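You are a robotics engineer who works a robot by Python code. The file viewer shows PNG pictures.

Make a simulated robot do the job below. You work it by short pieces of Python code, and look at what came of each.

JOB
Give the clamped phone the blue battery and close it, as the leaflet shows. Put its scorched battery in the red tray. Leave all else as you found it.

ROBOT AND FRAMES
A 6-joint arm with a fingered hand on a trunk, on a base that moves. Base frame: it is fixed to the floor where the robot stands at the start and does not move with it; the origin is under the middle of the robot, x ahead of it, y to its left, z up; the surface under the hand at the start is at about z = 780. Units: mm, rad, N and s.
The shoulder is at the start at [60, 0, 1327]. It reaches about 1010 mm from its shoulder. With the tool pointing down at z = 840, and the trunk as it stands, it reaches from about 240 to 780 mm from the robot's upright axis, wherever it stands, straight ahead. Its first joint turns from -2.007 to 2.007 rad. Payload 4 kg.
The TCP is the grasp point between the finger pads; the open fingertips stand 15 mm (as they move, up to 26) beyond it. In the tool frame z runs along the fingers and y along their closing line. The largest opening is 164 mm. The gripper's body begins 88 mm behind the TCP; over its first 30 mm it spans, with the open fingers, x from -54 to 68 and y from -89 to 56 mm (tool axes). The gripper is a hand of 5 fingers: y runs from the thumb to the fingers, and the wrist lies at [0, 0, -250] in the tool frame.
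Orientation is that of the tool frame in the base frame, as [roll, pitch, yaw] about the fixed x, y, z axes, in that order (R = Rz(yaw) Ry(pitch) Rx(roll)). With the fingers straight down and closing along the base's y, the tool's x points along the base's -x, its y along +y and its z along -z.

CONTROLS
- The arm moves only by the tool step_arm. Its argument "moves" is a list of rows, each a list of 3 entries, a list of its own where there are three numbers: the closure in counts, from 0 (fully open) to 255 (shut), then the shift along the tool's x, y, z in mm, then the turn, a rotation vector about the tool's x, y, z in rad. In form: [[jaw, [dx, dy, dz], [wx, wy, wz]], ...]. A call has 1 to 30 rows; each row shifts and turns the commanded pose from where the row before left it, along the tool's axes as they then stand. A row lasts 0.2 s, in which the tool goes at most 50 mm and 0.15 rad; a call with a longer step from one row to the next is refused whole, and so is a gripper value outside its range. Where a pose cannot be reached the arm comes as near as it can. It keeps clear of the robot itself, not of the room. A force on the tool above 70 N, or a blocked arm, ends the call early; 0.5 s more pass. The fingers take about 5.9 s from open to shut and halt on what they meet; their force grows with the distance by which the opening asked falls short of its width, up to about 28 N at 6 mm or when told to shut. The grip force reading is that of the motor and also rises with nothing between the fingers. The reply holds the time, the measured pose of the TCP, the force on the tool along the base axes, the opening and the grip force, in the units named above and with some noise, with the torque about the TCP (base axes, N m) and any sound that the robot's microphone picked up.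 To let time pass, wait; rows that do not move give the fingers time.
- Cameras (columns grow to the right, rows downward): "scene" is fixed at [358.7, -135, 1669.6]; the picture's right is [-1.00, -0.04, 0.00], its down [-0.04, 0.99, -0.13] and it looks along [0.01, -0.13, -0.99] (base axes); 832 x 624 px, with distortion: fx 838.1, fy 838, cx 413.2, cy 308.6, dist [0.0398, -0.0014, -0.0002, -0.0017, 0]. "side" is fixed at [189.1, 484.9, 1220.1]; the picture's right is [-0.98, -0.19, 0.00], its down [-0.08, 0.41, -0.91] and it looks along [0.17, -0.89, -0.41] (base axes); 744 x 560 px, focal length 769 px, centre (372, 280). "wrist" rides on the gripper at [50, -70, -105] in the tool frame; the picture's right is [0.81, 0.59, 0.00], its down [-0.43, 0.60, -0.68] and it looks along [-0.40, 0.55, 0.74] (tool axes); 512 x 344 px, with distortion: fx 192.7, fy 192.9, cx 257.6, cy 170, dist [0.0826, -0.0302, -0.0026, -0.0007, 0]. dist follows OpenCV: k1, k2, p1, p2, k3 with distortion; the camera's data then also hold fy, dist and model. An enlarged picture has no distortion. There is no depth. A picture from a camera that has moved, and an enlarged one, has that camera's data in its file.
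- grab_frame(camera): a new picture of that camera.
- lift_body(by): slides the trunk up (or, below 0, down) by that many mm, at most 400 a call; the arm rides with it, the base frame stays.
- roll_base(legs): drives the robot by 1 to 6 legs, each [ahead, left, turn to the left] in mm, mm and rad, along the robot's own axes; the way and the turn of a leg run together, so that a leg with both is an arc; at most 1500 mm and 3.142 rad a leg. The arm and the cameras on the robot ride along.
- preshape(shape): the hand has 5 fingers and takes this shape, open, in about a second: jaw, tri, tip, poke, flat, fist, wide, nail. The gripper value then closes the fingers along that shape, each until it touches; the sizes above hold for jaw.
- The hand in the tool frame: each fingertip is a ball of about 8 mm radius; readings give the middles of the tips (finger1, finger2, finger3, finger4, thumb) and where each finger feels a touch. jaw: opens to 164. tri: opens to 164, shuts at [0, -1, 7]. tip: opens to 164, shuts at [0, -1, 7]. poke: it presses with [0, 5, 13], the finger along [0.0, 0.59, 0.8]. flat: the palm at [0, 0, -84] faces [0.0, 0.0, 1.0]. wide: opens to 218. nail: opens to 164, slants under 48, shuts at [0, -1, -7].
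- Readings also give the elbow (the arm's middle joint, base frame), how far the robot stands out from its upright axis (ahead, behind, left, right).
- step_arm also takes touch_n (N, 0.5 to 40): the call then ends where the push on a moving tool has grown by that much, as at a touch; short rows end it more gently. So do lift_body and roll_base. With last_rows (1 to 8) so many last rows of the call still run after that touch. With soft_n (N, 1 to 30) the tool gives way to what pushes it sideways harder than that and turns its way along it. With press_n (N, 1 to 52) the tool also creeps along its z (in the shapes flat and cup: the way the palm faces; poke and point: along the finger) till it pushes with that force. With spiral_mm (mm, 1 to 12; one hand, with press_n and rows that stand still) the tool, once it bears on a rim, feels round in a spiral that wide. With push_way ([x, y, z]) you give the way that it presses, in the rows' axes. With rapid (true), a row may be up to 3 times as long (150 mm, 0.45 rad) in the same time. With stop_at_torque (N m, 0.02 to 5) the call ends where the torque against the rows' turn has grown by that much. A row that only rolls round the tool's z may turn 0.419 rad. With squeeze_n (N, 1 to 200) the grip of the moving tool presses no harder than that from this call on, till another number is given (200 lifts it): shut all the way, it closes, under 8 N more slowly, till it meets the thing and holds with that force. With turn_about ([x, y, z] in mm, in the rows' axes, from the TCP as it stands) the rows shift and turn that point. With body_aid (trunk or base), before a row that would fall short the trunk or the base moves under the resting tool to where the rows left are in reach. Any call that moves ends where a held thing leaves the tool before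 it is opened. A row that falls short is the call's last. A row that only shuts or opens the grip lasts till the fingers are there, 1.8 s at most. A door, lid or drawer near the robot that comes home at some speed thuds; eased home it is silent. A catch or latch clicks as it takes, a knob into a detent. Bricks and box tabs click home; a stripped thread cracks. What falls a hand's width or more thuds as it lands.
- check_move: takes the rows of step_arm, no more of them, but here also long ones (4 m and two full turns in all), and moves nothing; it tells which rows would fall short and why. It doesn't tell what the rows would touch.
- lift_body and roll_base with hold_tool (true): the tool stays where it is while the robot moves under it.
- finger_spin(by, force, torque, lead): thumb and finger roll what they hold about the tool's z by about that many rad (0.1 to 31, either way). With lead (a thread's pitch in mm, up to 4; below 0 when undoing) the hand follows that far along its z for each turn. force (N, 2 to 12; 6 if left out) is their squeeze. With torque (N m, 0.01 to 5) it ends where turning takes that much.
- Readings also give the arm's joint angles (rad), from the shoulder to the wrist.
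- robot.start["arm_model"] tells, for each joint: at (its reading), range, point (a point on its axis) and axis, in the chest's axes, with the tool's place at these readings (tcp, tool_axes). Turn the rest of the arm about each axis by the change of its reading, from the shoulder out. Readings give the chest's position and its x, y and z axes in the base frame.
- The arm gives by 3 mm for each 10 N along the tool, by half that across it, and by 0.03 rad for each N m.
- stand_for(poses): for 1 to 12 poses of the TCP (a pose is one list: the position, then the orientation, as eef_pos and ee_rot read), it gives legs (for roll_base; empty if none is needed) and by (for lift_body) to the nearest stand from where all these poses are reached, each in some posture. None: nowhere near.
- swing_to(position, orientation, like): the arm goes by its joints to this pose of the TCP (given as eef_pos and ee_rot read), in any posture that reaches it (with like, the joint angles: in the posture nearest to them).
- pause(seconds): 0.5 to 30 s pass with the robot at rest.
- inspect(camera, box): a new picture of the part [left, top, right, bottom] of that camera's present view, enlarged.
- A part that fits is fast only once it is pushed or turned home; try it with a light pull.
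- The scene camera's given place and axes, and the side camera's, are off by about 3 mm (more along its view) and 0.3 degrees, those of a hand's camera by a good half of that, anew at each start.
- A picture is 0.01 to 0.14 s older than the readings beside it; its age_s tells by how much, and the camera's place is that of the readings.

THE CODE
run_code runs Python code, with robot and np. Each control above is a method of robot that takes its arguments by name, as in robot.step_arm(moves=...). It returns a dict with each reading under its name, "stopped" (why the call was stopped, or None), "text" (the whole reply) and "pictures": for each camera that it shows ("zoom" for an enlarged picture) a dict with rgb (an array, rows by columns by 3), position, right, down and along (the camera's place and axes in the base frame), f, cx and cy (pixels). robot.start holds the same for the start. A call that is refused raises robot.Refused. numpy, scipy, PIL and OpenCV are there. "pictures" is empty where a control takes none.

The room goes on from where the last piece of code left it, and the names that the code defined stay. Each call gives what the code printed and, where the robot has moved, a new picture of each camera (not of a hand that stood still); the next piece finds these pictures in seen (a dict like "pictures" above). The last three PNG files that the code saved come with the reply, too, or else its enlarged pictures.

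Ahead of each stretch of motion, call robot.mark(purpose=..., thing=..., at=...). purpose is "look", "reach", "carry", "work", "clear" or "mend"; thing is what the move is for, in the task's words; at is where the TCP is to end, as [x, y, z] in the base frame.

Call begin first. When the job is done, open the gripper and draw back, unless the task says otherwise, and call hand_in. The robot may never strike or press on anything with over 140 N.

Request:
begin()

```text
The code runs in /workdir/runs/start0.
t: 0.0
eef_pos: [216.4, -421.7, 947.7]
ee_rot: [3.141, -0.001, 3.141]
ft_force: [-0.2, -0.4, -0.2]
torque: [-0.01, 0.04, -0.01]
gripper_width: 164.0
grip_force: 0.0
shape: jaw
fingertips: [[85.0, -28.1, 7.2], [53.4, 72.9, 6.7], [-53.2, 72.9, 6.9], [-84.9, -27.8, 7.5], [0.0, -90.7, 6.8]]
joint angles: [1.216, 0.74, 0.0, 2.033, 0.0, 0.368, -2.787]
elbow: [153.1, -251.9, 1559.6]
trunk travel left (down, up): [-855.0, 135.0]
robot x, y, heading: [-3.9, 3.3, -0.0]
stands out: [313.0, 308.0, 308.0, 520.0]
chest position: [0.1, -1.1, 1325.9]
chest axes: [[1.0, 0.0, -0.0003], [0.0, 1.0, 0.001], [0.0003, -0.001, 1.0]]
at 0 s; pictures: scene, wrist, side
```

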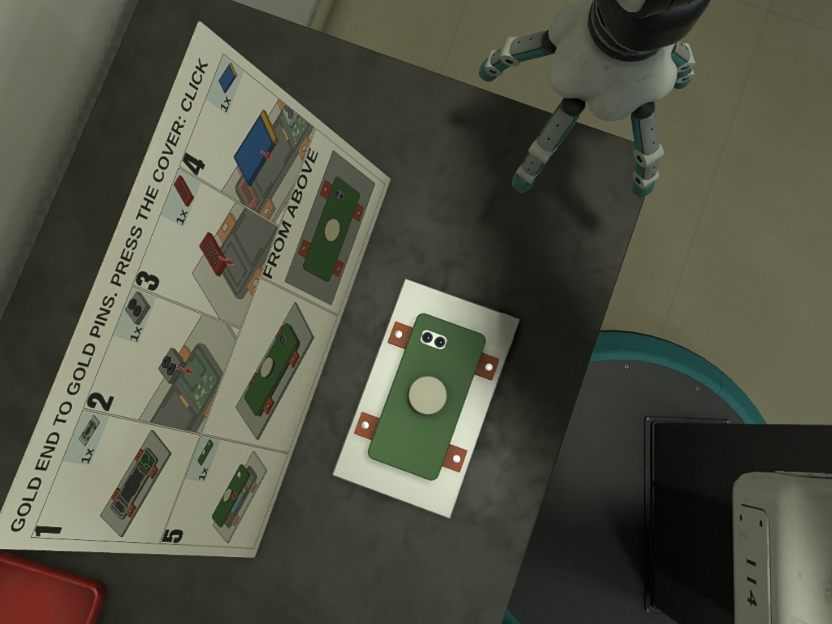

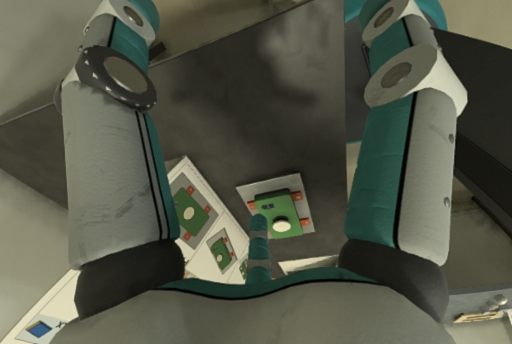

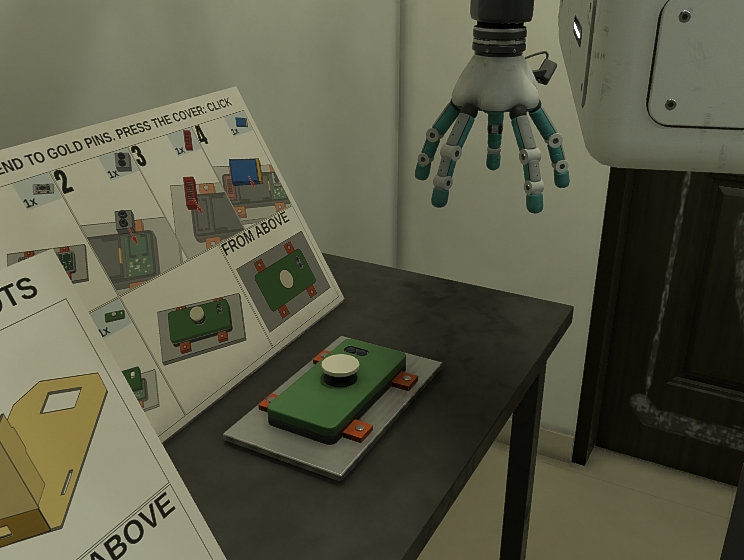

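```python
from PIL import Image
print(robot.start.keys())
print(robot.start['arm_model'])
def sv(p,n,rot=0):
    im=Image.fromarray(p['rgb'])
    if rot: im=im.rotate(rot,expand=True,resample=Image.BICUBIC)
    im.save(n)
r=robot.inspect(camera='scene',box=[0,0,420,320]); print(r['text']); sv(r['pictures']['zoom'],'a.png',-68)
r=robot.inspect(camera='scene',box=[0,260,400,570]); sv(r['pictures']['zoom'],'b.png',-68)
r=robot.inspect(camera='side',box=[0,80,360,400]); sv(r['pictures']['zoom'],'c.png')
print({k:v for k,v in r['pictures']['zoom'].items() if k!='rgb'})
```

```text
dict_keys(['stopped', 'text', 't', 'eef_pos', 'ee_rot', 'ft_force', 'torque', 'gripper_width', 'grip_force', 'shape', 'fingertips', 'joint angles', 'elbow', 'trunk travel left (down, up)', 'robot x, y, heading', 'stands out', 'chest position', 'chest axes', 'pictures', 'arm_model'])
{'at': [1.21667, 0.73967, 0.0, 2.03366, -0.00017, 0.36826, -2.78729], 'range': [[-1.95477, 1.95477], [-0.31416, 2.70526], [0.0, 0.0], [0.03491, 2.56563], [-2.86234, 2.86234], [-1.41372, 1.41372], [-3.00197, 3.00197]], 'point': [[59.6, 1.3, -99.7], [59.5, 1.4, 0.3], [84.3, -65.5, 78.6], [151.9, -248.4, 234.9], [180.7, -326.3, 128.4], [215.1, -419.4, -128.0], [215.1, -419.5, -198.0]], 'axis': [[0.0003, -0.001, -1.0], [0.9379, 0.3468, 0.0], [0.0, 0.0, 0.0], [0.9379, 0.3468, 0.0], [0.1252, -0.3386, -0.9326], [0.9379, 0.347, -0.0001], [0.0003, -0.0011, -1.0]], 'slides': [False, False, False, False, False, False, False], 'tcp': [215.2, -419.6, -378.0], 'tool_axes': [[-1.0, 0.0, -0.0003], [0.0, 1.0, -0.0011], [0.0003, -0.0011, -1.0]]}
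1.97 times; it has an f, cx and cy of its own
{'position': array([ 189.1,  484.9, 1220.1]), 'right': array([-0.9826, -0.1855,  0.    ]), 'down': array([-0.0768,  0.4067, -0.9103]), 'along': array([ 0.1689, -0.8945, -0.4139]), 'f': 1346.3, 'cx': 651.0, 'cy': 350.0, 'age_s': 0.084}
at 0 s; pictures: a.png, b.png, c.png
```

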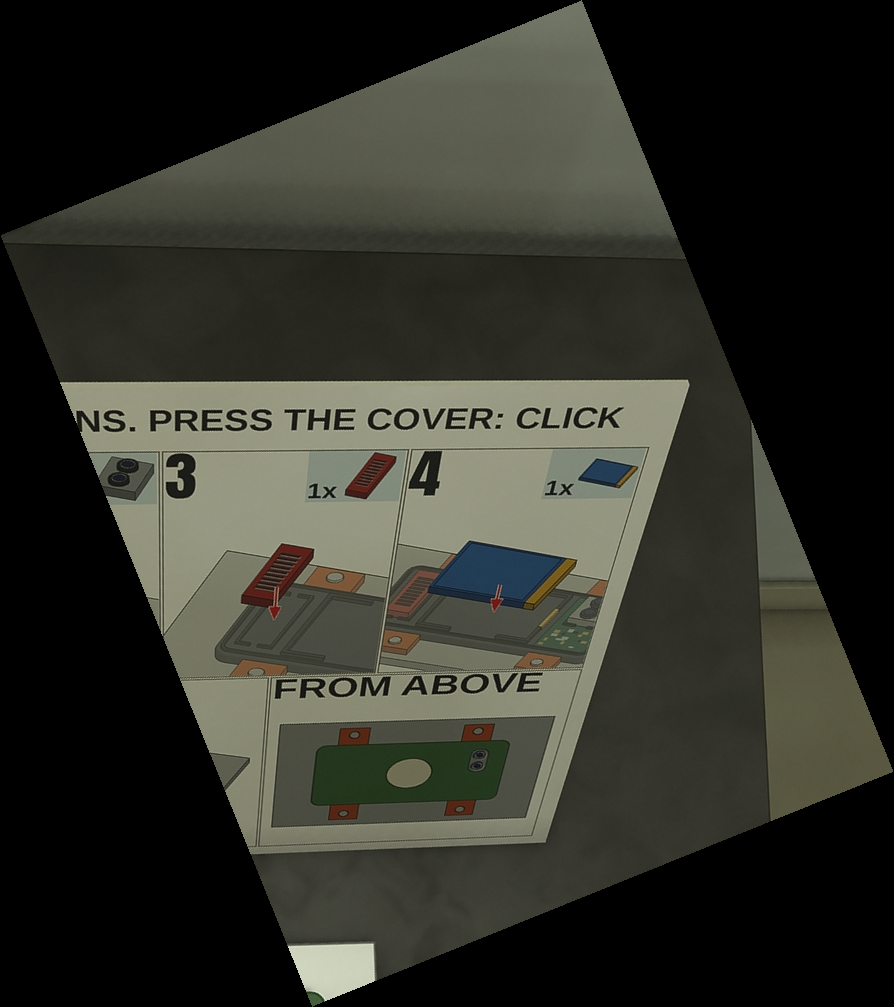

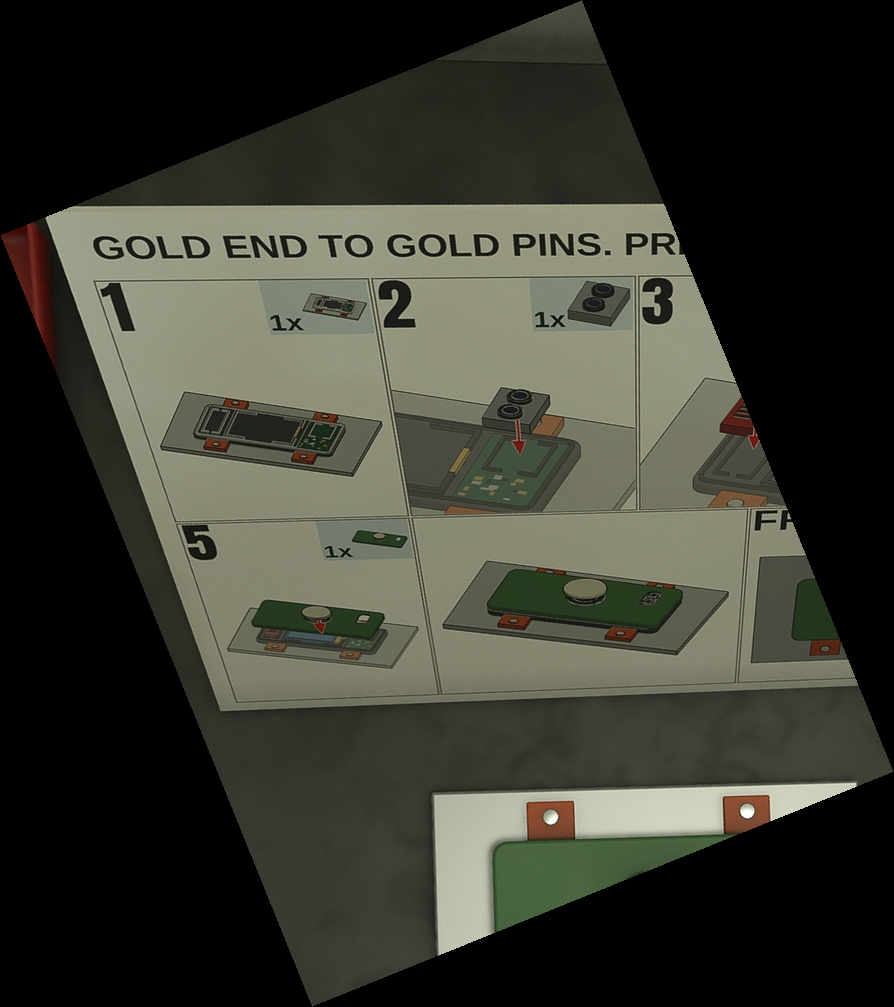

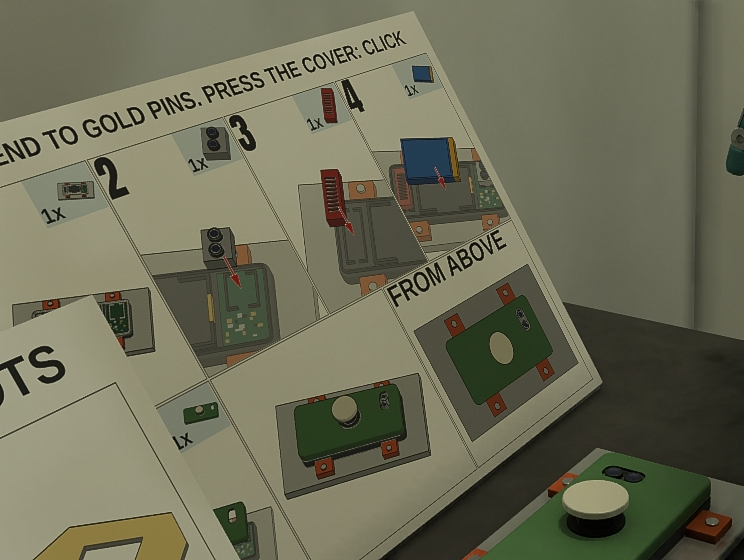

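```python
r=robot.inspect(camera='wrist',box=[0,0,512,344]); sv(r['pictures']['zoom'],'a.png'); print({k:v for k,v in r['pictures']['zoom'].items() if k!='rgb'}, r['pictures']['zoom']['rgb'].shape)
r=robot.inspect(camera='scene',box=[310,265,550,530]); Z1=r['pictures']['zoom']; sv(Z1,'b.png');print({k:v for k,v in Z1.items() if k!='rgb'},Z1['rgb'].shape)
r=robot.inspect(camera='side',box=[210,310,460,490]); Z2=r['pictures']['zoom']; sv(Z2,'c.png');print({k:v for k,v in Z2.items() if k!='rgb'},Z2['rgb'].shape)
print({k:v for k,v in robot.start['pictures']['wrist'].items() if k!='rgb'})
```

```text
{'position': array([ 164.5, -491. , 1051. ]), 'right': array([-0.8085,  0.5884,  0.0015]), 'down': array([0.4339, 0.5946, 0.6769]), 'along': array([ 0.3974,  0.548 , -0.736 ]), 'f': 194.7, 'cx': 256.9, 'cy': 168.0, 'age_s': 0.102} (346, 512, 3)
{'position': array([ 358.7, -135. , 1669.6]), 'right': array([-0.9991, -0.0416,  0.    ]), 'down': array([-0.0412,  0.9911, -0.1266]), 'along': array([ 0.0053, -0.1265, -0.992 ]), 'f': 1987.5, 'cx': 375.9, 'cy': 103.3, 'age_s': 0.097} (627, 832, 3)
{'position': array([ 189.1,  484.9, 1220.1]), 'right': array([-0.9826, -0.1855,  0.    ]), 'down': array([-0.0768,  0.4067, -0.9103]), 'along': array([ 0.1689, -0.8945, -0.4139]), 'f': 2289.4, 'cx': 482.1, 'cy': -77.1, 'age_s': 0.084} (560, 744, 3)
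{'position': array([ 164.5, -491. , 1051. ]), 'right': array([-0.8085,  0.5884,  0.0015]), 'down': array([0.4339, 0.5946, 0.6769]), 'along': array([ 0.3974,  0.548 , -0.736 ]), 'f': 192.7, 'cx': 257.6, 'cy': 170.0, 'fy': 192.9, 'dist': array([ 0.0826, -0.0302, -0.0026, -0.0007,  0.    ]), 'model': 'radial', 'age_s': 0.102}
at 0 s; pictures: a.png, b.png, c.png
```

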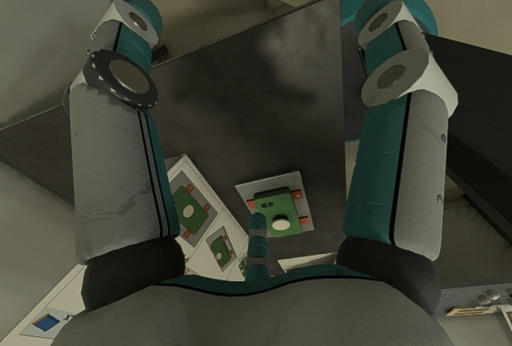

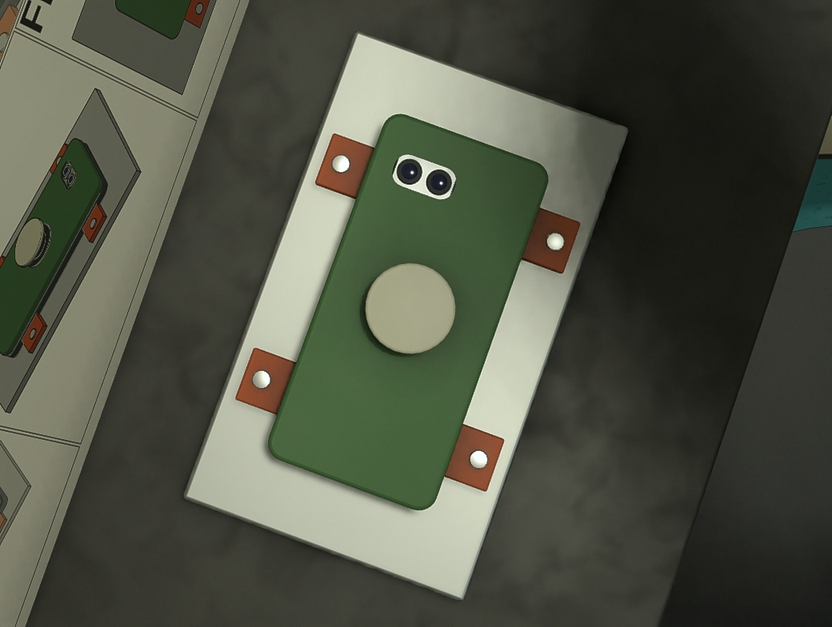

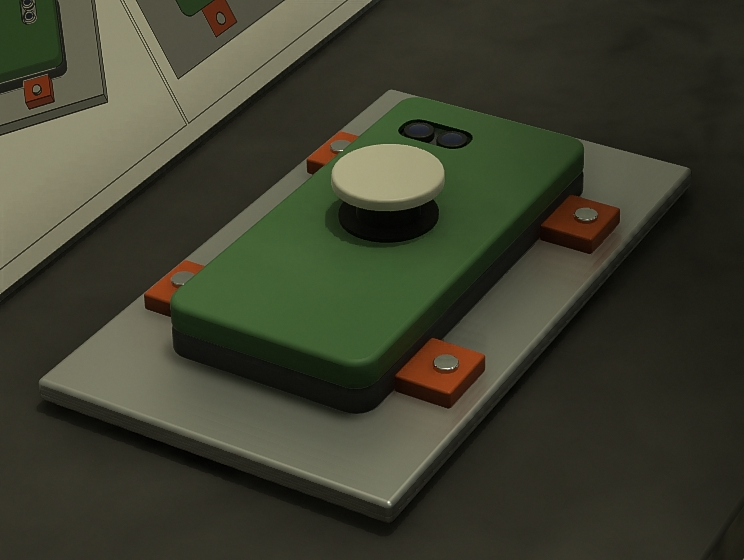

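```python
r=robot.inspect(camera='wrist',box=[160,150,360,290]); sv(r['pictures']['zoom'],'a.png')
r=robot.inspect(camera='wrist',box=[412,270,512,344]); sv(r['pictures']['zoom'],'b.png')
r=robot.inspect(camera='scene',box=[0,480,200,624]); sv(r['pictures']['zoom'],'c.png')
import cv2
def ray(p,u,v):
    fx=p['f']; fy=p.get('fy',fx)
    if 'dist' in p:
        K=np.array([[fx,0,p['cx']],[0,fy,p['cy']],[0,0,1.]])
        x,y=cv2.undistortPoints(np.array([[[u,v]]],float),K,np.array(p['dist'],float))[0,0]
    else:
        x=(u-p['cx'])/fx; y=(v-p['cy'])/fy
    d=x*np.array(p['right'])+y*np.array(p['down'])+np.array(p['along'])
    return np.array(p['position'],float), d/np.linalg.norm(d)
def onz(p,u,v,z):
    o,d=ray(p,u,v); return o+d*(z-o[2])/d[2]
def tri(*obs):
    A=np.zeros((3,3));b=np.zeros(3);rs=[]
    for p,u,v in obs:
        o,d=ray(p,u,v); M=np.eye(3)-np.outer(d,d); A+=M; b+=M@o; rs.append((o,M))
    X=np.linalg.solve(A,b)
    return X,[round(float(np.linalg.norm(M@(X-o))),2) for o,M in rs]
def proj(p,X):
    d=np.array(X,float)-p['position']
    x=d@p['right']/(d@p['along']); y=d@p['down']/(d@p['along'])
    if 'dist' in p:
        k1,k2,p1,p2,k3=p['dist']; r2=x*x+y*y; s=1+k1*r2+k2*r2*r2+k3*r2**3
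        x,y=x*s+2*p1*x*y+p2*(r2+2*x*x), y*s+p1*(r2+2*y*y)+2*p2*x*y
    return np.array([p['cx']+p['f']*x,p['cy']+p.get('fy',p['f'])*y]).T
np.set_printoptions(precision=2,suppress=True,linewidth=160)
pts={'plateA':((358,33),(390,90)),'plateB':((628,129),(691,169)),'plateC':((463,599),(388,505)),'plateD':((185,496),(39,383)),
'knob':((410,308.5),(388,171)),'s1':((341,164),(340,146)),'s2':((555.5,242),(586,214)),'s3':((478.5,459.5),(446,362)),'s4':((261.5,379.5),(183,277)),'lens1':((409,172),(419,130)),'lens2':((439,183),(452,139))}
for k,(a,b) in pts.items(): print(k,*tri((Z1,*a),(Z2,*b)))
S0=robot.start['pictures']['scene'];D0=robot.start['pictures']['side'];W0=robot.start['pictures']['wrist']
print('leaflet top corner',tri((S0,199,20),(D0,237,86)))
print('leaflet bottom corner',tri((S0,391,179),(D0,344,299)))
print('leaflet other bottom',onz(S0,256,557,782))
print('table corner',onz(D0,573,307,780), onz(S0,503,624,780),onz(S0,140,0,780),onz(S0,0,330,780))
print('tray',onz(S0,105,585,800),onz(S0,0,553,800))
```

```text
plateA [ 371.25 -278.59  792.11] [1.49, 1.49]
plateB [ 249.71 -240.29  792.1 ] [1.29, 1.29]
plateC [315.83 -33.47 792.86] [1.14, 1.14]
plateD [437.44 -72.3  791.77] [1.73, 1.73]
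knob [ 343.66 -156.19  829.94] [1.64, 1.64]
s1 [ 376.14 -218.71  800.55] [1.44, 1.44]
s2 [ 281.08 -188.3   800.91] [1.39, 1.39]
s3 [311.29 -93.45 801.43] [1.54, 1.54]
s4 [ 406.11 -123.8   801.64] [1.74, 1.74]
lens1 [ 346.08 -215.37  812.23] [1.68, 1.68]
lens2 [ 333.03 -211.09  812.31] [1.57, 1.57]
leaflet top corner (array([ 535.8 , -435.2 , 1044.36]), [2.46, 2.46])
leaflet bottom corner (array([ 392.11, -388.44,  785.7 ]), [1.22, 1.22])
leaflet other bottom [513.35  14.61 782.  ]
table corner [  99.74 -431.82  780.  ] [258.69  70.48 780.  ] [ 680.53 -581.    780.  ] [ 797.65 -207.54  780.  ]
tray [657.47  43.54 800.  ] [763.44  16.19 800.  ]
at 0 s; pictures: a.png, b.png, c.png
```

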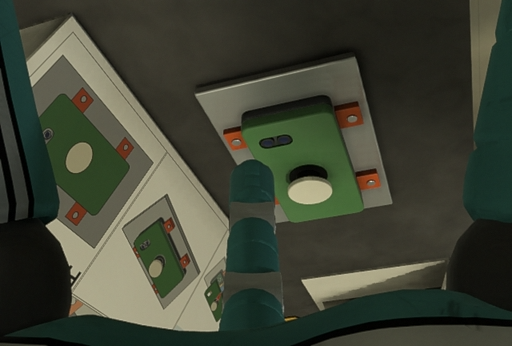

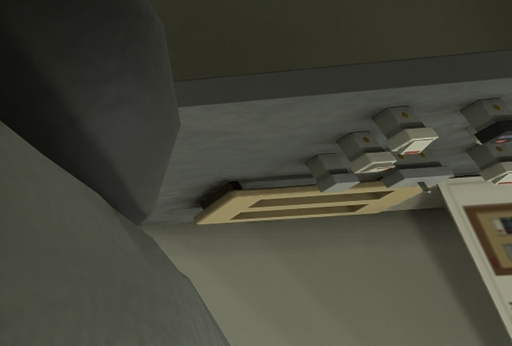

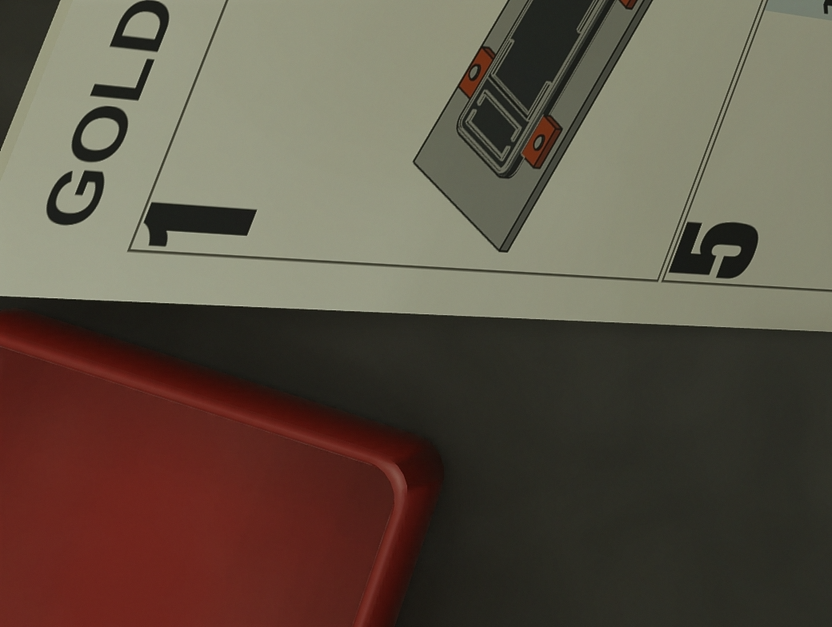

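```python
r=robot.inspect(camera='wrist',box=[240,240,350,300]); Zw=r['pictures']['zoom']; sv(Zw,'a.png')
r=robot.inspect(camera='side',box=[0,240,420,560]); sv(r['pictures']['zoom'],'b.png')
for uv in [(279,262),(337,253),(283,274)]:
    print(uv,onz(W0,*uv,782),onz(W0,*uv,850),ray(W0,*uv)[1])
for uv in [(53,250),(226,560),(0,268)]:
    print(uv,[onz(D0,*uv,z) for z in (782,900,1000,1044)])
for uv in [(460,310),(500,300),(450,293),(345,0),(345,250),(0,127),(340,0)]:
    print(uv,onz(W0,*uv,782))
```

```text
(279, 262) [495.1   84.03 782.  ] [411.53 -61.33 850.  ] [ 0.46  0.8  -0.38]
(337, 253) [316.58 128.74 782.  ] [278.13 -27.92 850.  ] [ 0.22  0.89 -0.39]
(283, 274) [537.22 178.96 782.  ] [443.    9.6 850. ] [ 0.46  0.82 -0.33]
(53, 250) [array([ 859.84, -480.03,  782.  ]), array([ 679.18, -220.13,  900.  ]), array([ 526.08,    0.12, 1000.  ]), array([ 458.71,   97.03, 1044.  ])]
(226, 560) [array([381.59,  66.76, 782.  ]), array([329.74, 179.38, 900.  ]), array([ 285.81,  274.83, 1000.  ]), array([ 266.47,  316.82, 1044.  ])]
(0, 268) [array([ 896.33, -404.17,  782.  ]), array([ 705.84, -164.7 ,  900.  ]), array([ 544.41,   38.23, 1000.  ]), array([ 473.38,  127.53, 1044.  ])]
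(460, 310) [  52.54 1083.98  782.  ]
(500, 300) [-106.46 1014.72  782.  ]
(450, 293) [ 75.63 736.4  782.  ]
(345, 0) [  99.66 -427.81  782.  ]
(345, 250) [290.18 122.86 782.  ]
(0, 127) [ 571.78 -588.57  782.  ]
(340, 0) [ 103.72 -430.86  782.  ]
at 0 s; pictures: a.png, b.png
```

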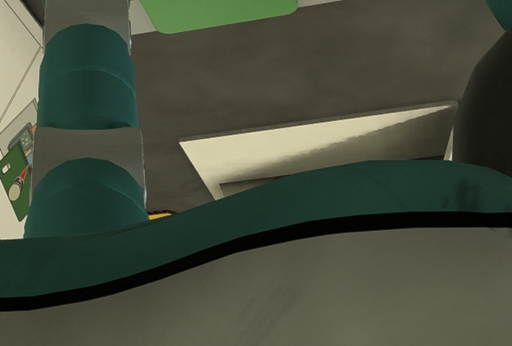

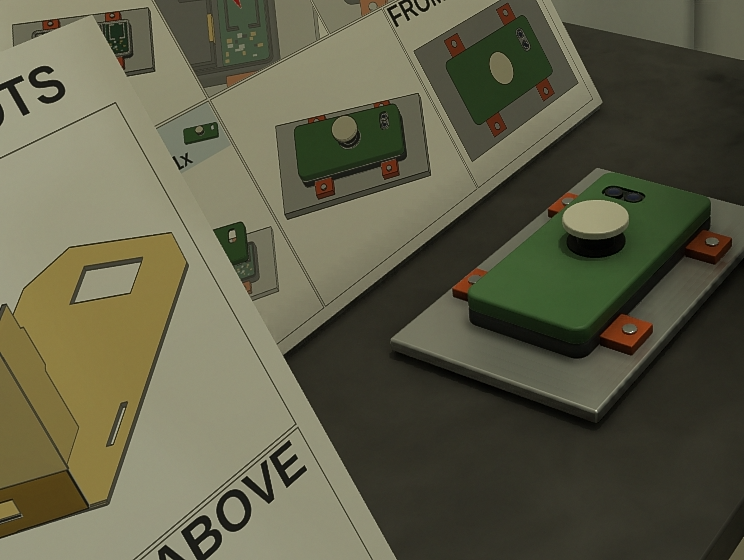

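```python
from scipy.spatial.transform import Rotation as Rot
from PIL import ImageDraw
def RR(r): return Rot.from_euler('xyz',r['ee_rot']).as_matrix()
def tips(r): return np.array(r['eef_pos'])+np.array(r['fingertips'])@RR(r).T
def zoom(cam,box): return robot.inspect(camera=cam,box=[int(x) for x in box])['pictures']['zoom']
def overlay(p,name,balls=(),polys=(),gain=1.0,sc=1,rad=8):
    a=np.clip(p['rgb'].astype(float)*gain,0,255).astype(np.uint8)
    im=Image.fromarray(a)
    if sc!=1: im=im.resize((im.width*sc,im.height*sc),Image.BICUBIC)
    d=ImageDraw.Draw(im)
    for X in balls:
        u,v=(proj(p,X)+.5)*sc-.5; rr=rad*p['f']/((X-p['position'])@p['along'])*sc
        d.ellipse([u-rr,v-rr,u+rr,v+rr],outline=(255,0,0))
    for P in polys:
        q=(proj(p,np.array(P))+.5)*sc-.5; d.line([tuple(x) for x in q]+[tuple(q[0])],fill=(255,255,0))
    im.save(name)
T0=tips(robot.start); print(T0)
Zs0=zoom('scene',[470,30,700,205]); Zd0=zoom('side',[405,100,585,225])
overlay(Zs0,'a.png',T0,gain=1.5); overlay(Zd0,'b.png',T0,gain=1.5)
Zk=zoom('side',[280,325,404,418]); overlay(Zk,'c.png',gain=2)
print(proj(Zs0,T0),proj(Zd0,T0))
```

```text
[[ 131.38 -449.75  940.57]
 [ 163.04 -348.76  941.1 ]
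 [ 269.64 -348.83  940.79]
 [ 301.28 -449.55  940.1 ]
 [ 216.34 -512.4   940.85]]
[[750.55 165.77]
 [622.85 548.92]
 [193.24 531.68]
 [ 77.82 140.58]
 [418.14 -82.63]] [[640.29 356.49]
 [532.56 457.4 ]
 [138.05 434.98]
 [ 70.35 327.52]
 [360.64 283.57]]
at 0 s; pictures: a.png, b.png, c.png
```

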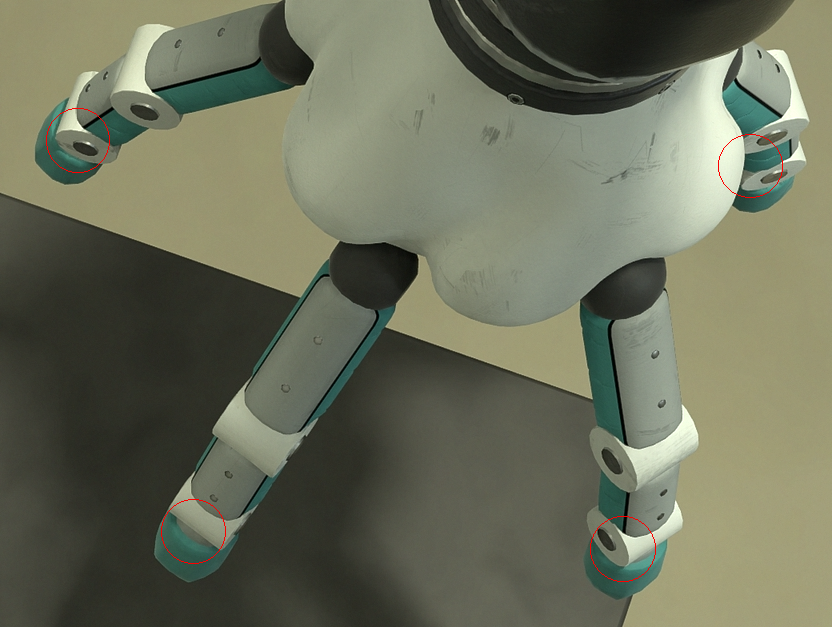

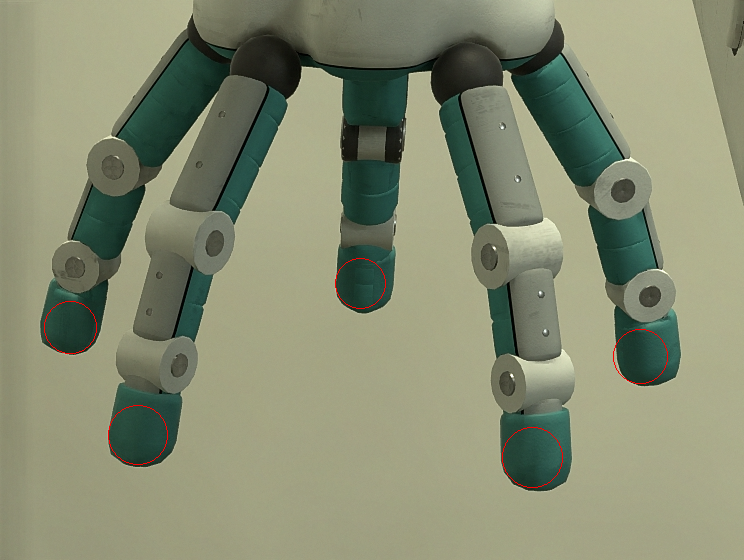

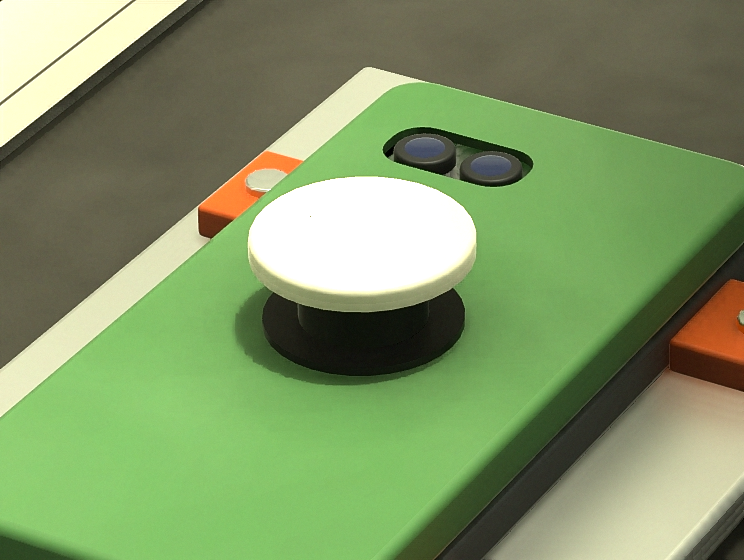

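```python
last=robot.start
LOG=[]
def Rdown(phi):
    # fingers down; phi = yaw from the start orientation
    return Rot.from_euler('z',phi).as_matrix()@np.diag([-1.,1,-1])
def brief(r):
    keys=['t','stopped','eef_pos','ee_rot','ft_force','torque','gripper_width','grip_force','joint angles']
    print(r['text'])
def rows_from(poses,jaws,p0=None,R0=None):
    p=np.array(last['eef_pos'],float) if p0 is None else np.array(p0,float)
    R=RR(last) if R0 is None else R0
    rows=[]
    for (q,Q),j in zip(poses,jaws):
        rows.append([int(round(j)),[float(x) for x in R.T@(q-p)],[float(x) for x in Rot.from_matrix(R.T@Q).as_rotvec()]])
        p,R=q,Q
    return rows
def path(vias,R1,n,blend=40,rs=(0,1),ease=True):
    p0=np.array(last['eef_pos'],float); R0=RR(last)
    if R1 is None: R1=R0
    P=[p0]+[np.array(v,float) for v in vias]
    D=[P[0]]
    for i in range(1,len(P)-1):
        l0=np.linalg.norm(P[i]-P[i-1]); l1=np.linalg.norm(P[i+1]-P[i])
        bl=blend[i-1] if hasattr(blend,'__len__') else blend
        a=P[i]+(P[i-1]-P[i])/l0*min(bl,l0/2); b=P[i]+(P[i+1]-P[i])/l1*min(bl,l1/2)
        for t in np.linspace(0,1,20): D.append((1-t)**2*a+2*t*(1-t)*P[i]+t*t*b)
    D.append(P[-1]); D=np.array(D)
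    s=np.r_[0,np.cumsum(np.linalg.norm(np.diff(D,axis=0),axis=1)+1e-9)]
    t=np.arange(1,n+1)/n
    e=(0.5-0.5*np.cos(np.pi*t)) if ease else t
    w=Rot.from_matrix(R0.T@R1).as_rotvec()
    out=[]
    for ti,ei in zip(t,e):
        q=np.array([np.interp(ei*s[-1],s,D[:,k]) for k in range(3)])
        f=np.clip((ti-rs[0])/(rs[1]-rs[0]),0,1); f=0.5*f+0.5*(0.5-0.5*np.cos(np.pi*f))
        out.append((q,R0@Rot.from_rotvec(w*f).as_matrix()))
    return out
def do(rows,**kw):
    global last
    last=robot.step_arm(moves=rows,**kw); LOG.append(last); brief(last); return last
def go(vias,R1,n,jaw,blend=40,rs=(0,1),ease=True,check=False,**kw):
    jaws=jaw if hasattr(jaw,'__len__') else [jaw]*n
    rows=rows_from(path(vias,R1,n,blend,rs,ease),jaws)
    if check:
        print(max(np.linalg.norm(r[1]) for r in rows),max(np.linalg.norm(r[2]) for r in rows)); print(robot.check_move(moves=rows)['text']); return
    return do(rows,**kw)
TH=-np.radians(17.7)
PHI=TH-np.pi/2
go([[343,-159,925],[343,-159,872]],Rdown(PHI),19,146,check=True)
robot.mark(purpose='reach',thing="the phone's cover",at=[343,-159,829])
r=go([[343,-159,925],[343,-159,872]],Rdown(PHI),19,146)
print(r['pictures'].keys())
```

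```text
27.619400249518197 0.12703924272157685
every row is in reach
fingertips at the last pose, as now bent (base frame): [[341.0, -68.0, 865.0], [427.0, -129.0, 865.0], [395.0, -231.0, 865.0], [289.0, -230.0, 865.0], [256.0, -131.0, 865.0]]
t: 4.8
eef_pos: [342.7, -155.7, 873.5]
ee_rot: [-3.135, 0.003, 1.268]
ft_force: [-0.4, -0.1, -1.3]
torque: [-0.02, 0.03, 0.0]
gripper_width: 69.4
grip_force: 0.1
shape: jaw
fingertips: [[41.1, -13.1, 7.6], [25.1, 35.0, 6.6], [-24.8, 35.5, 6.6], [-40.6, -13.8, 6.9], [0.1, -43.5, 7.6]]
joint angles: [0.506, 0.855, 0.0, 2.309, 0.122, -0.017, -0.325]
elbow: [316.1, -138.4, 1528.4]
joints allow a turn about the tool's z of: [4.014, -3.491]
trunk travel left (down, up): [-855.0, 135.0]
robot x, y, heading: [-3.9, 3.3, -0.0]
stands out: [420.0, 308.0, 308.0, 308.0]
chest position: [0.9, 0.7, 1326.8]
chest axes: [[1.0, 0.0, -0.0012], [0.0, 1.0, 0.0], [0.0012, 0.0, 1.0]]
dict_keys([])
at 5 s; pictures: scene, wrist, side
```

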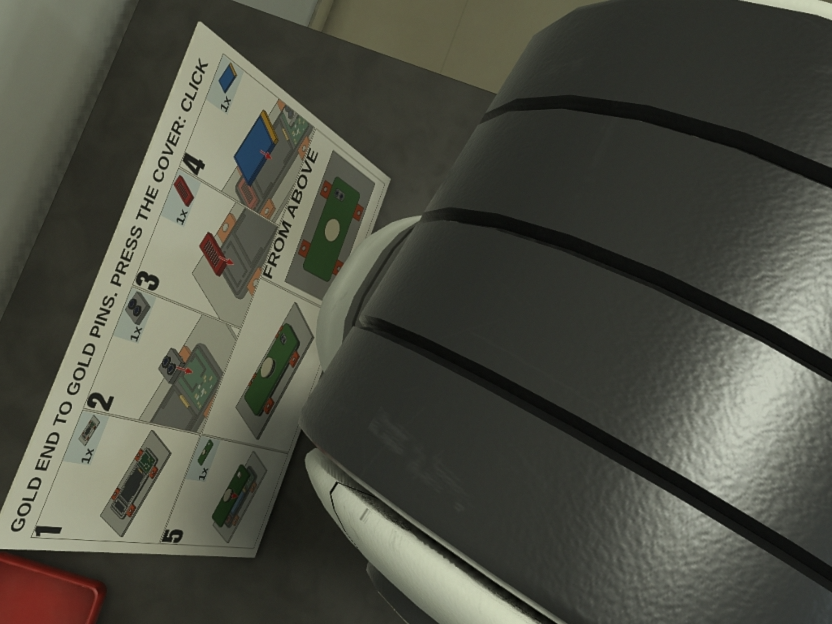

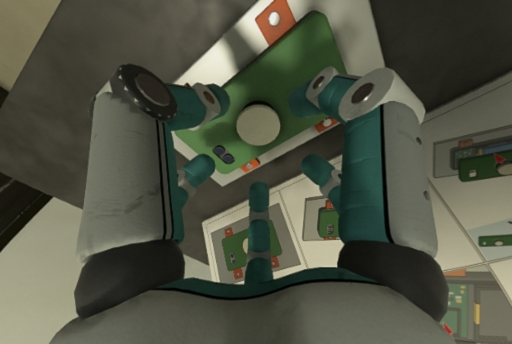

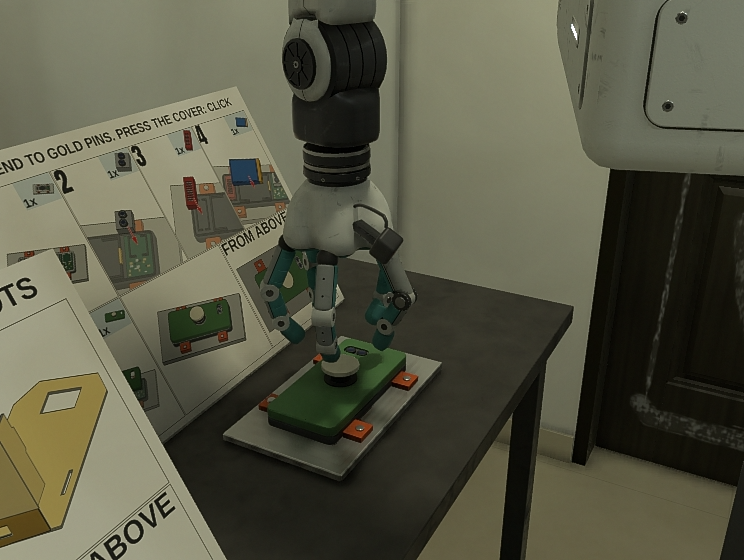

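```python
Wa=zoom('wrist',[195,85,323,171]); overlay(Wa,'a.png',gain=1.5,sc=2)
Wb=zoom('wrist',[170,0,370,140]); overlay(Wb,'b.png',tips(last),gain=1.5,sc=2)
Zd1=zoom('side',[250,280,430,415]); overlay(Zd1,'c.png',tips(last),gain=1.7)
for p in (Wa,Wb): print({k:v for k,v in p.items() if k!='rgb'})
print(RR(last).T@(Wa['position']-last['eef_pos']))
g=robot.grab_frame(camera='wrist'); print(g['text'],g.keys())
H1=last
```

```text
{'position': array([292.7, -87.3, 978. ]), 'right': array([ 0.8 ,  0.6 , -0.01]), 'down': array([ 0.44, -0.59,  0.67]), 'along': array([ 0.4 , -0.54, -0.74]), 'f': 777.4, 'cx': 250.1, 'cy': 338.9, 'age_s': 0.098}
{'position': array([292.7, -87.3, 978. ]), 'right': array([ 0.8 ,  0.6 , -0.01]), 'down': array([ 0.44, -0.59,  0.67]), 'along': array([ 0.4 , -0.54, -0.74]), 'f': 502.2, 'cx': 225.0, 'cy': 421.3, 'age_s': 0.098}
[  50.06  -68.81 -104.2 ]
taken dict_keys(['stopped', 'text', 'taken', 'pictures'])
at 5 s; pictures: a.png, b.png, c.png
```

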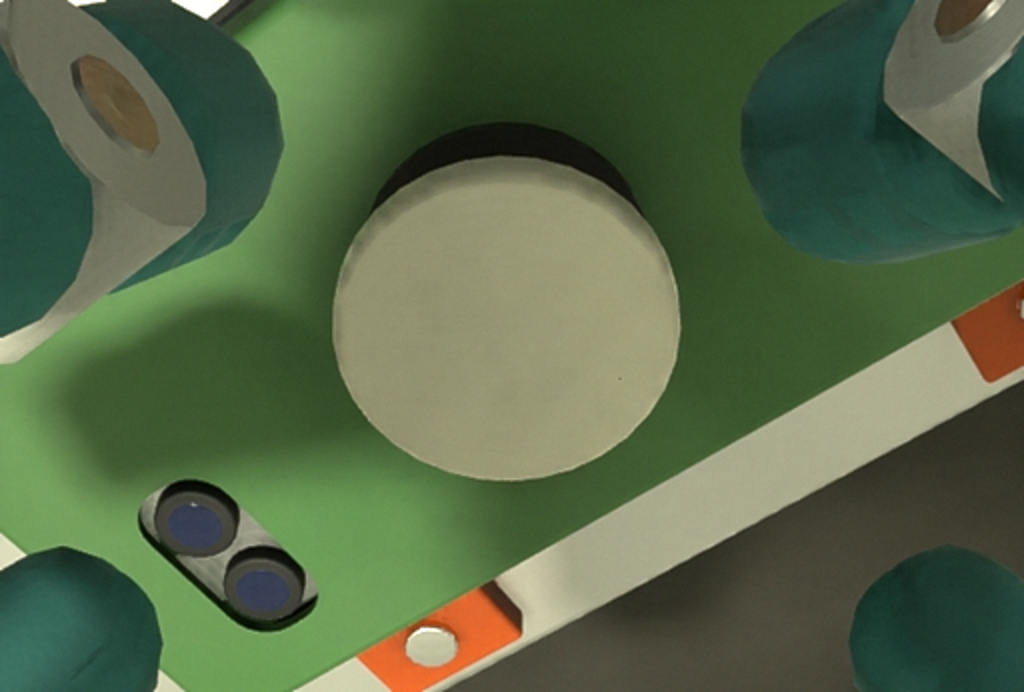

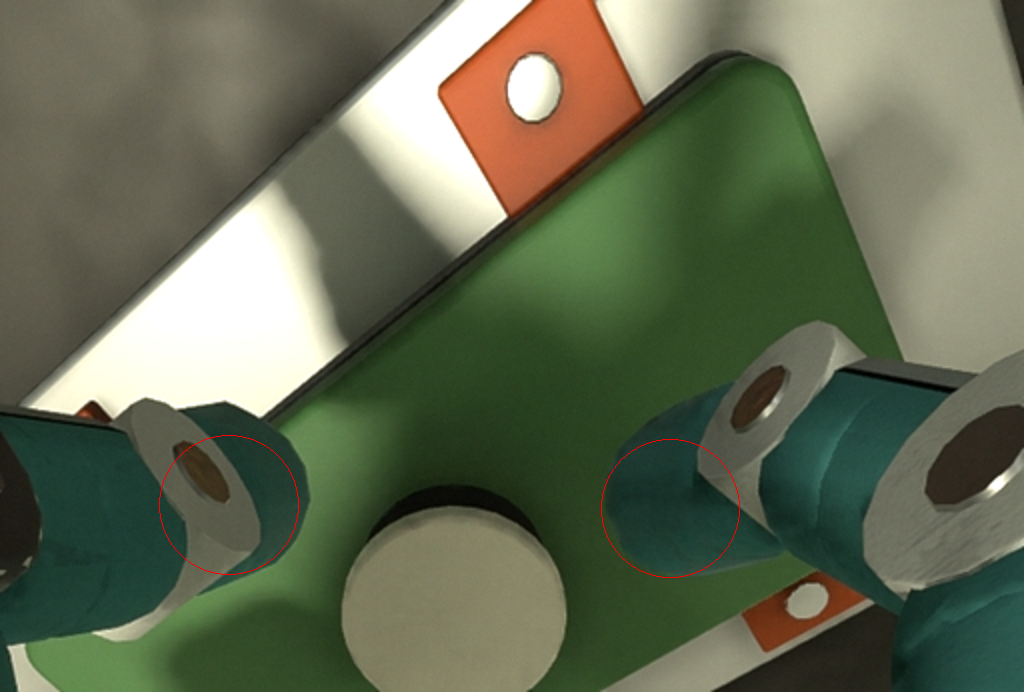

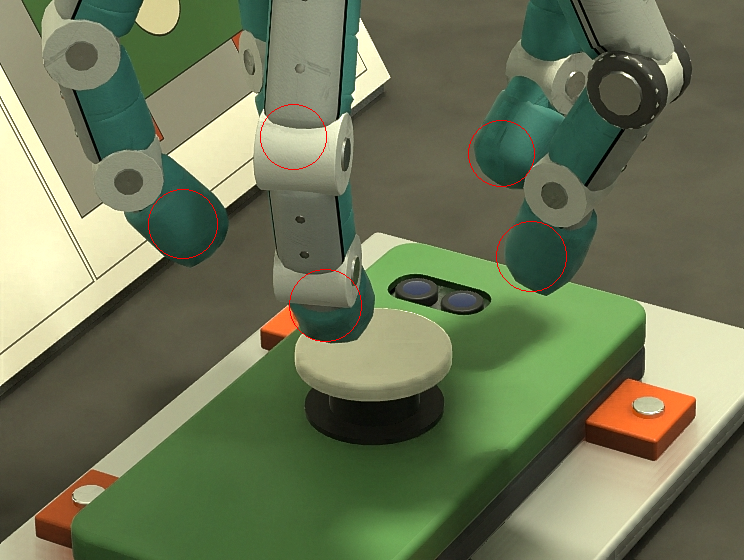

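```python
def h(u,v,sc=2): return ((u+.5)/sc-.5,(v+.5)/sc-.5)
wob={'knob':(Wa,*h(506.5,326)),'lens2':(Wa,*h(196,522)),'lens1':(Wa,*h(264,590)),'s1':(Wa,*h(431,647)),'s3':(Wb,*h(535,89)),'s4':(Wb,*h(807,601))}
for k,o in wob.items():
    print(k,'w+side',*tri(o,(Z2,*pts[k][1])),' w+scene',*tri(o,(Z1,*pts[k][0])))
K=tri(wob['knob'],(Z2,*pts['knob'][1]))[0]
def zat(p,u,v,xy):
    o,d=ray(p,u,v); t=((np.array(xy)-o[:2])@d[:2])/(d[:2]@d[:2]); return o+d*t
print('knob top',zat(Zk,362,237,K[:2]),'base top',zat(Zk,364,314,K[:2]))
```

```text
knob w+side [ 341.93 -154.44  831.39] [0.39, 0.39]  w+scene [ 344.63 -156.35  826.29] [0.73, 0.73]
lens2 w+side [ 332.25 -210.76  812.88] [0.89, 0.89]  w+scene [ 333.94 -211.    812.2 ] [0.67, 0.67]
lens1 w+side [ 345.3  -215.3   812.78] [0.98, 0.98]  w+scene [ 347.06 -215.27  812.55] [0.74, 0.74]
s1 w+side [ 375.27 -218.63  801.15] [0.72, 0.72]  w+scene [ 376.9  -218.77  800.7 ] [0.77, 0.77]
s3 w+side [310.86 -94.67 800.88] [0.89, 0.89]  w+scene [312.28 -93.81 799.98] [0.9, 0.9]
s4 w+side [ 404.83 -124.36  801.79] [0.46, 0.46]  w+scene [ 407.58 -124.16  798.91] [0.97, 0.97]
knob top [ 341.63 -154.51  830.13] base top [ 341.56 -154.53  815.37]
at 5 s; pictures: none, as the robot has not moved
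```

```python
robot.mark(purpose='reach',thing="the knob of the phone's cover",at=[343.3,-155.6,830.7])
r=go([[343.3,-155.6,830.7]],Rdown(PHI),6,166,touch_n=5)
if not r['stopped']:
    r=do([[255,[0,0,0],[0,0,0]]],squeeze_n=22)
print(tips(last))
overlay(zoom('side',[260,300,420,420]),'c.png',gain=1.7)
Wg=zoom('wrist',[150,40,370,240]); overlay(Wg,'b.png',gain=1.5,sc=2)
```

```text
t: 7.1
eef_pos: [343.4, -157.9, 829.5]
ee_rot: [3.14, 0.0, 1.258]
ft_force: [-0.1, -0.2, 0.5]
torque: [-0.01, -0.01, -0.01]
gripper_width: 57.5
grip_force: 0.0
shape: jaw
fingertips: [[34.4, -11.2, 6.0], [21.7, 29.6, 6.8], [-21.2, 29.2, 7.0], [-33.8, -10.8, 6.9], [-0.1, -36.1, 5.3]]
joint angles: [0.51, 0.995, 0.0, 2.229, -0.026, -0.084, -0.173]
elbow: [335.7, -155.9, 1486.5]
joints allow a turn about the tool's z of: [3.142, -2.967]
trunk travel left (down, up): [-855.0, 135.0]
robot x, y, heading: [-3.9, 3.3, -0.0]
stands out: [429.0, 308.0, 308.0, 308.0]
chest position: [1.0, 0.6, 1326.8]
chest axes: [[1.0, 0.0, -0.0013], [0.0, 1.0, 0.0], [0.0013, 0.0, 1.0]]
t: 9.2
eef_pos: [343.5, -156.6, 830.0]
ee_rot: [3.135, -0.004, 1.257]
ft_force: [0.2, 0.2, 0.2]
mean force: [0.06, 0.22, -0.01]
torque: [0.01, 0.03, 0.02]
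gripper_width: 30.1
grip_force: 21.3
shape: jaw
fingertips: [[18.1, -6.3, 5.6], [11.7, 15.9, 4.9], [-13.0, 18.1, 4.8], [-20.0, -6.5, 5.2], [-0.8, -19.7, 4.3]]
touch: [[15.8, -4.5, 1.9], [11.7, 14.9, 5.0], [-11.0, 17.1, 6.8], [-18.3, -7.4, 4.3], [0.0, -18.3, 5.5]]
joint angles: [0.511, 0.993, 0.0, 2.232, -0.068, -0.091, -0.133]
elbow: [334.8, -154.4, 1490.8]
joints allow a turn about the tool's z of: [3.142, -2.967]
trunk travel left (down, up): [-855.0, 135.0]
robot x, y, heading: [-3.9, 3.3, -0.0]
stands out: [428.0, 308.0, 308.0, 308.0]
chest position: [1.0, 0.6, 1326.8]
chest axes: [[1.0, 0.0, -0.0013], [0.0, 1.0, 0.0001], [0.0013, -0.0001, 1.0]]
heard: pop
[[ 343.14 -137.43  824.43]
 [ 362.27 -150.37  825.25]
 [ 356.74 -174.54  825.27]
 [ 331.18 -173.61  824.68]
 [ 324.55 -151.27  825.57]]
at 9 s; pictures: scene, wrist, side, c.png, b.png
```

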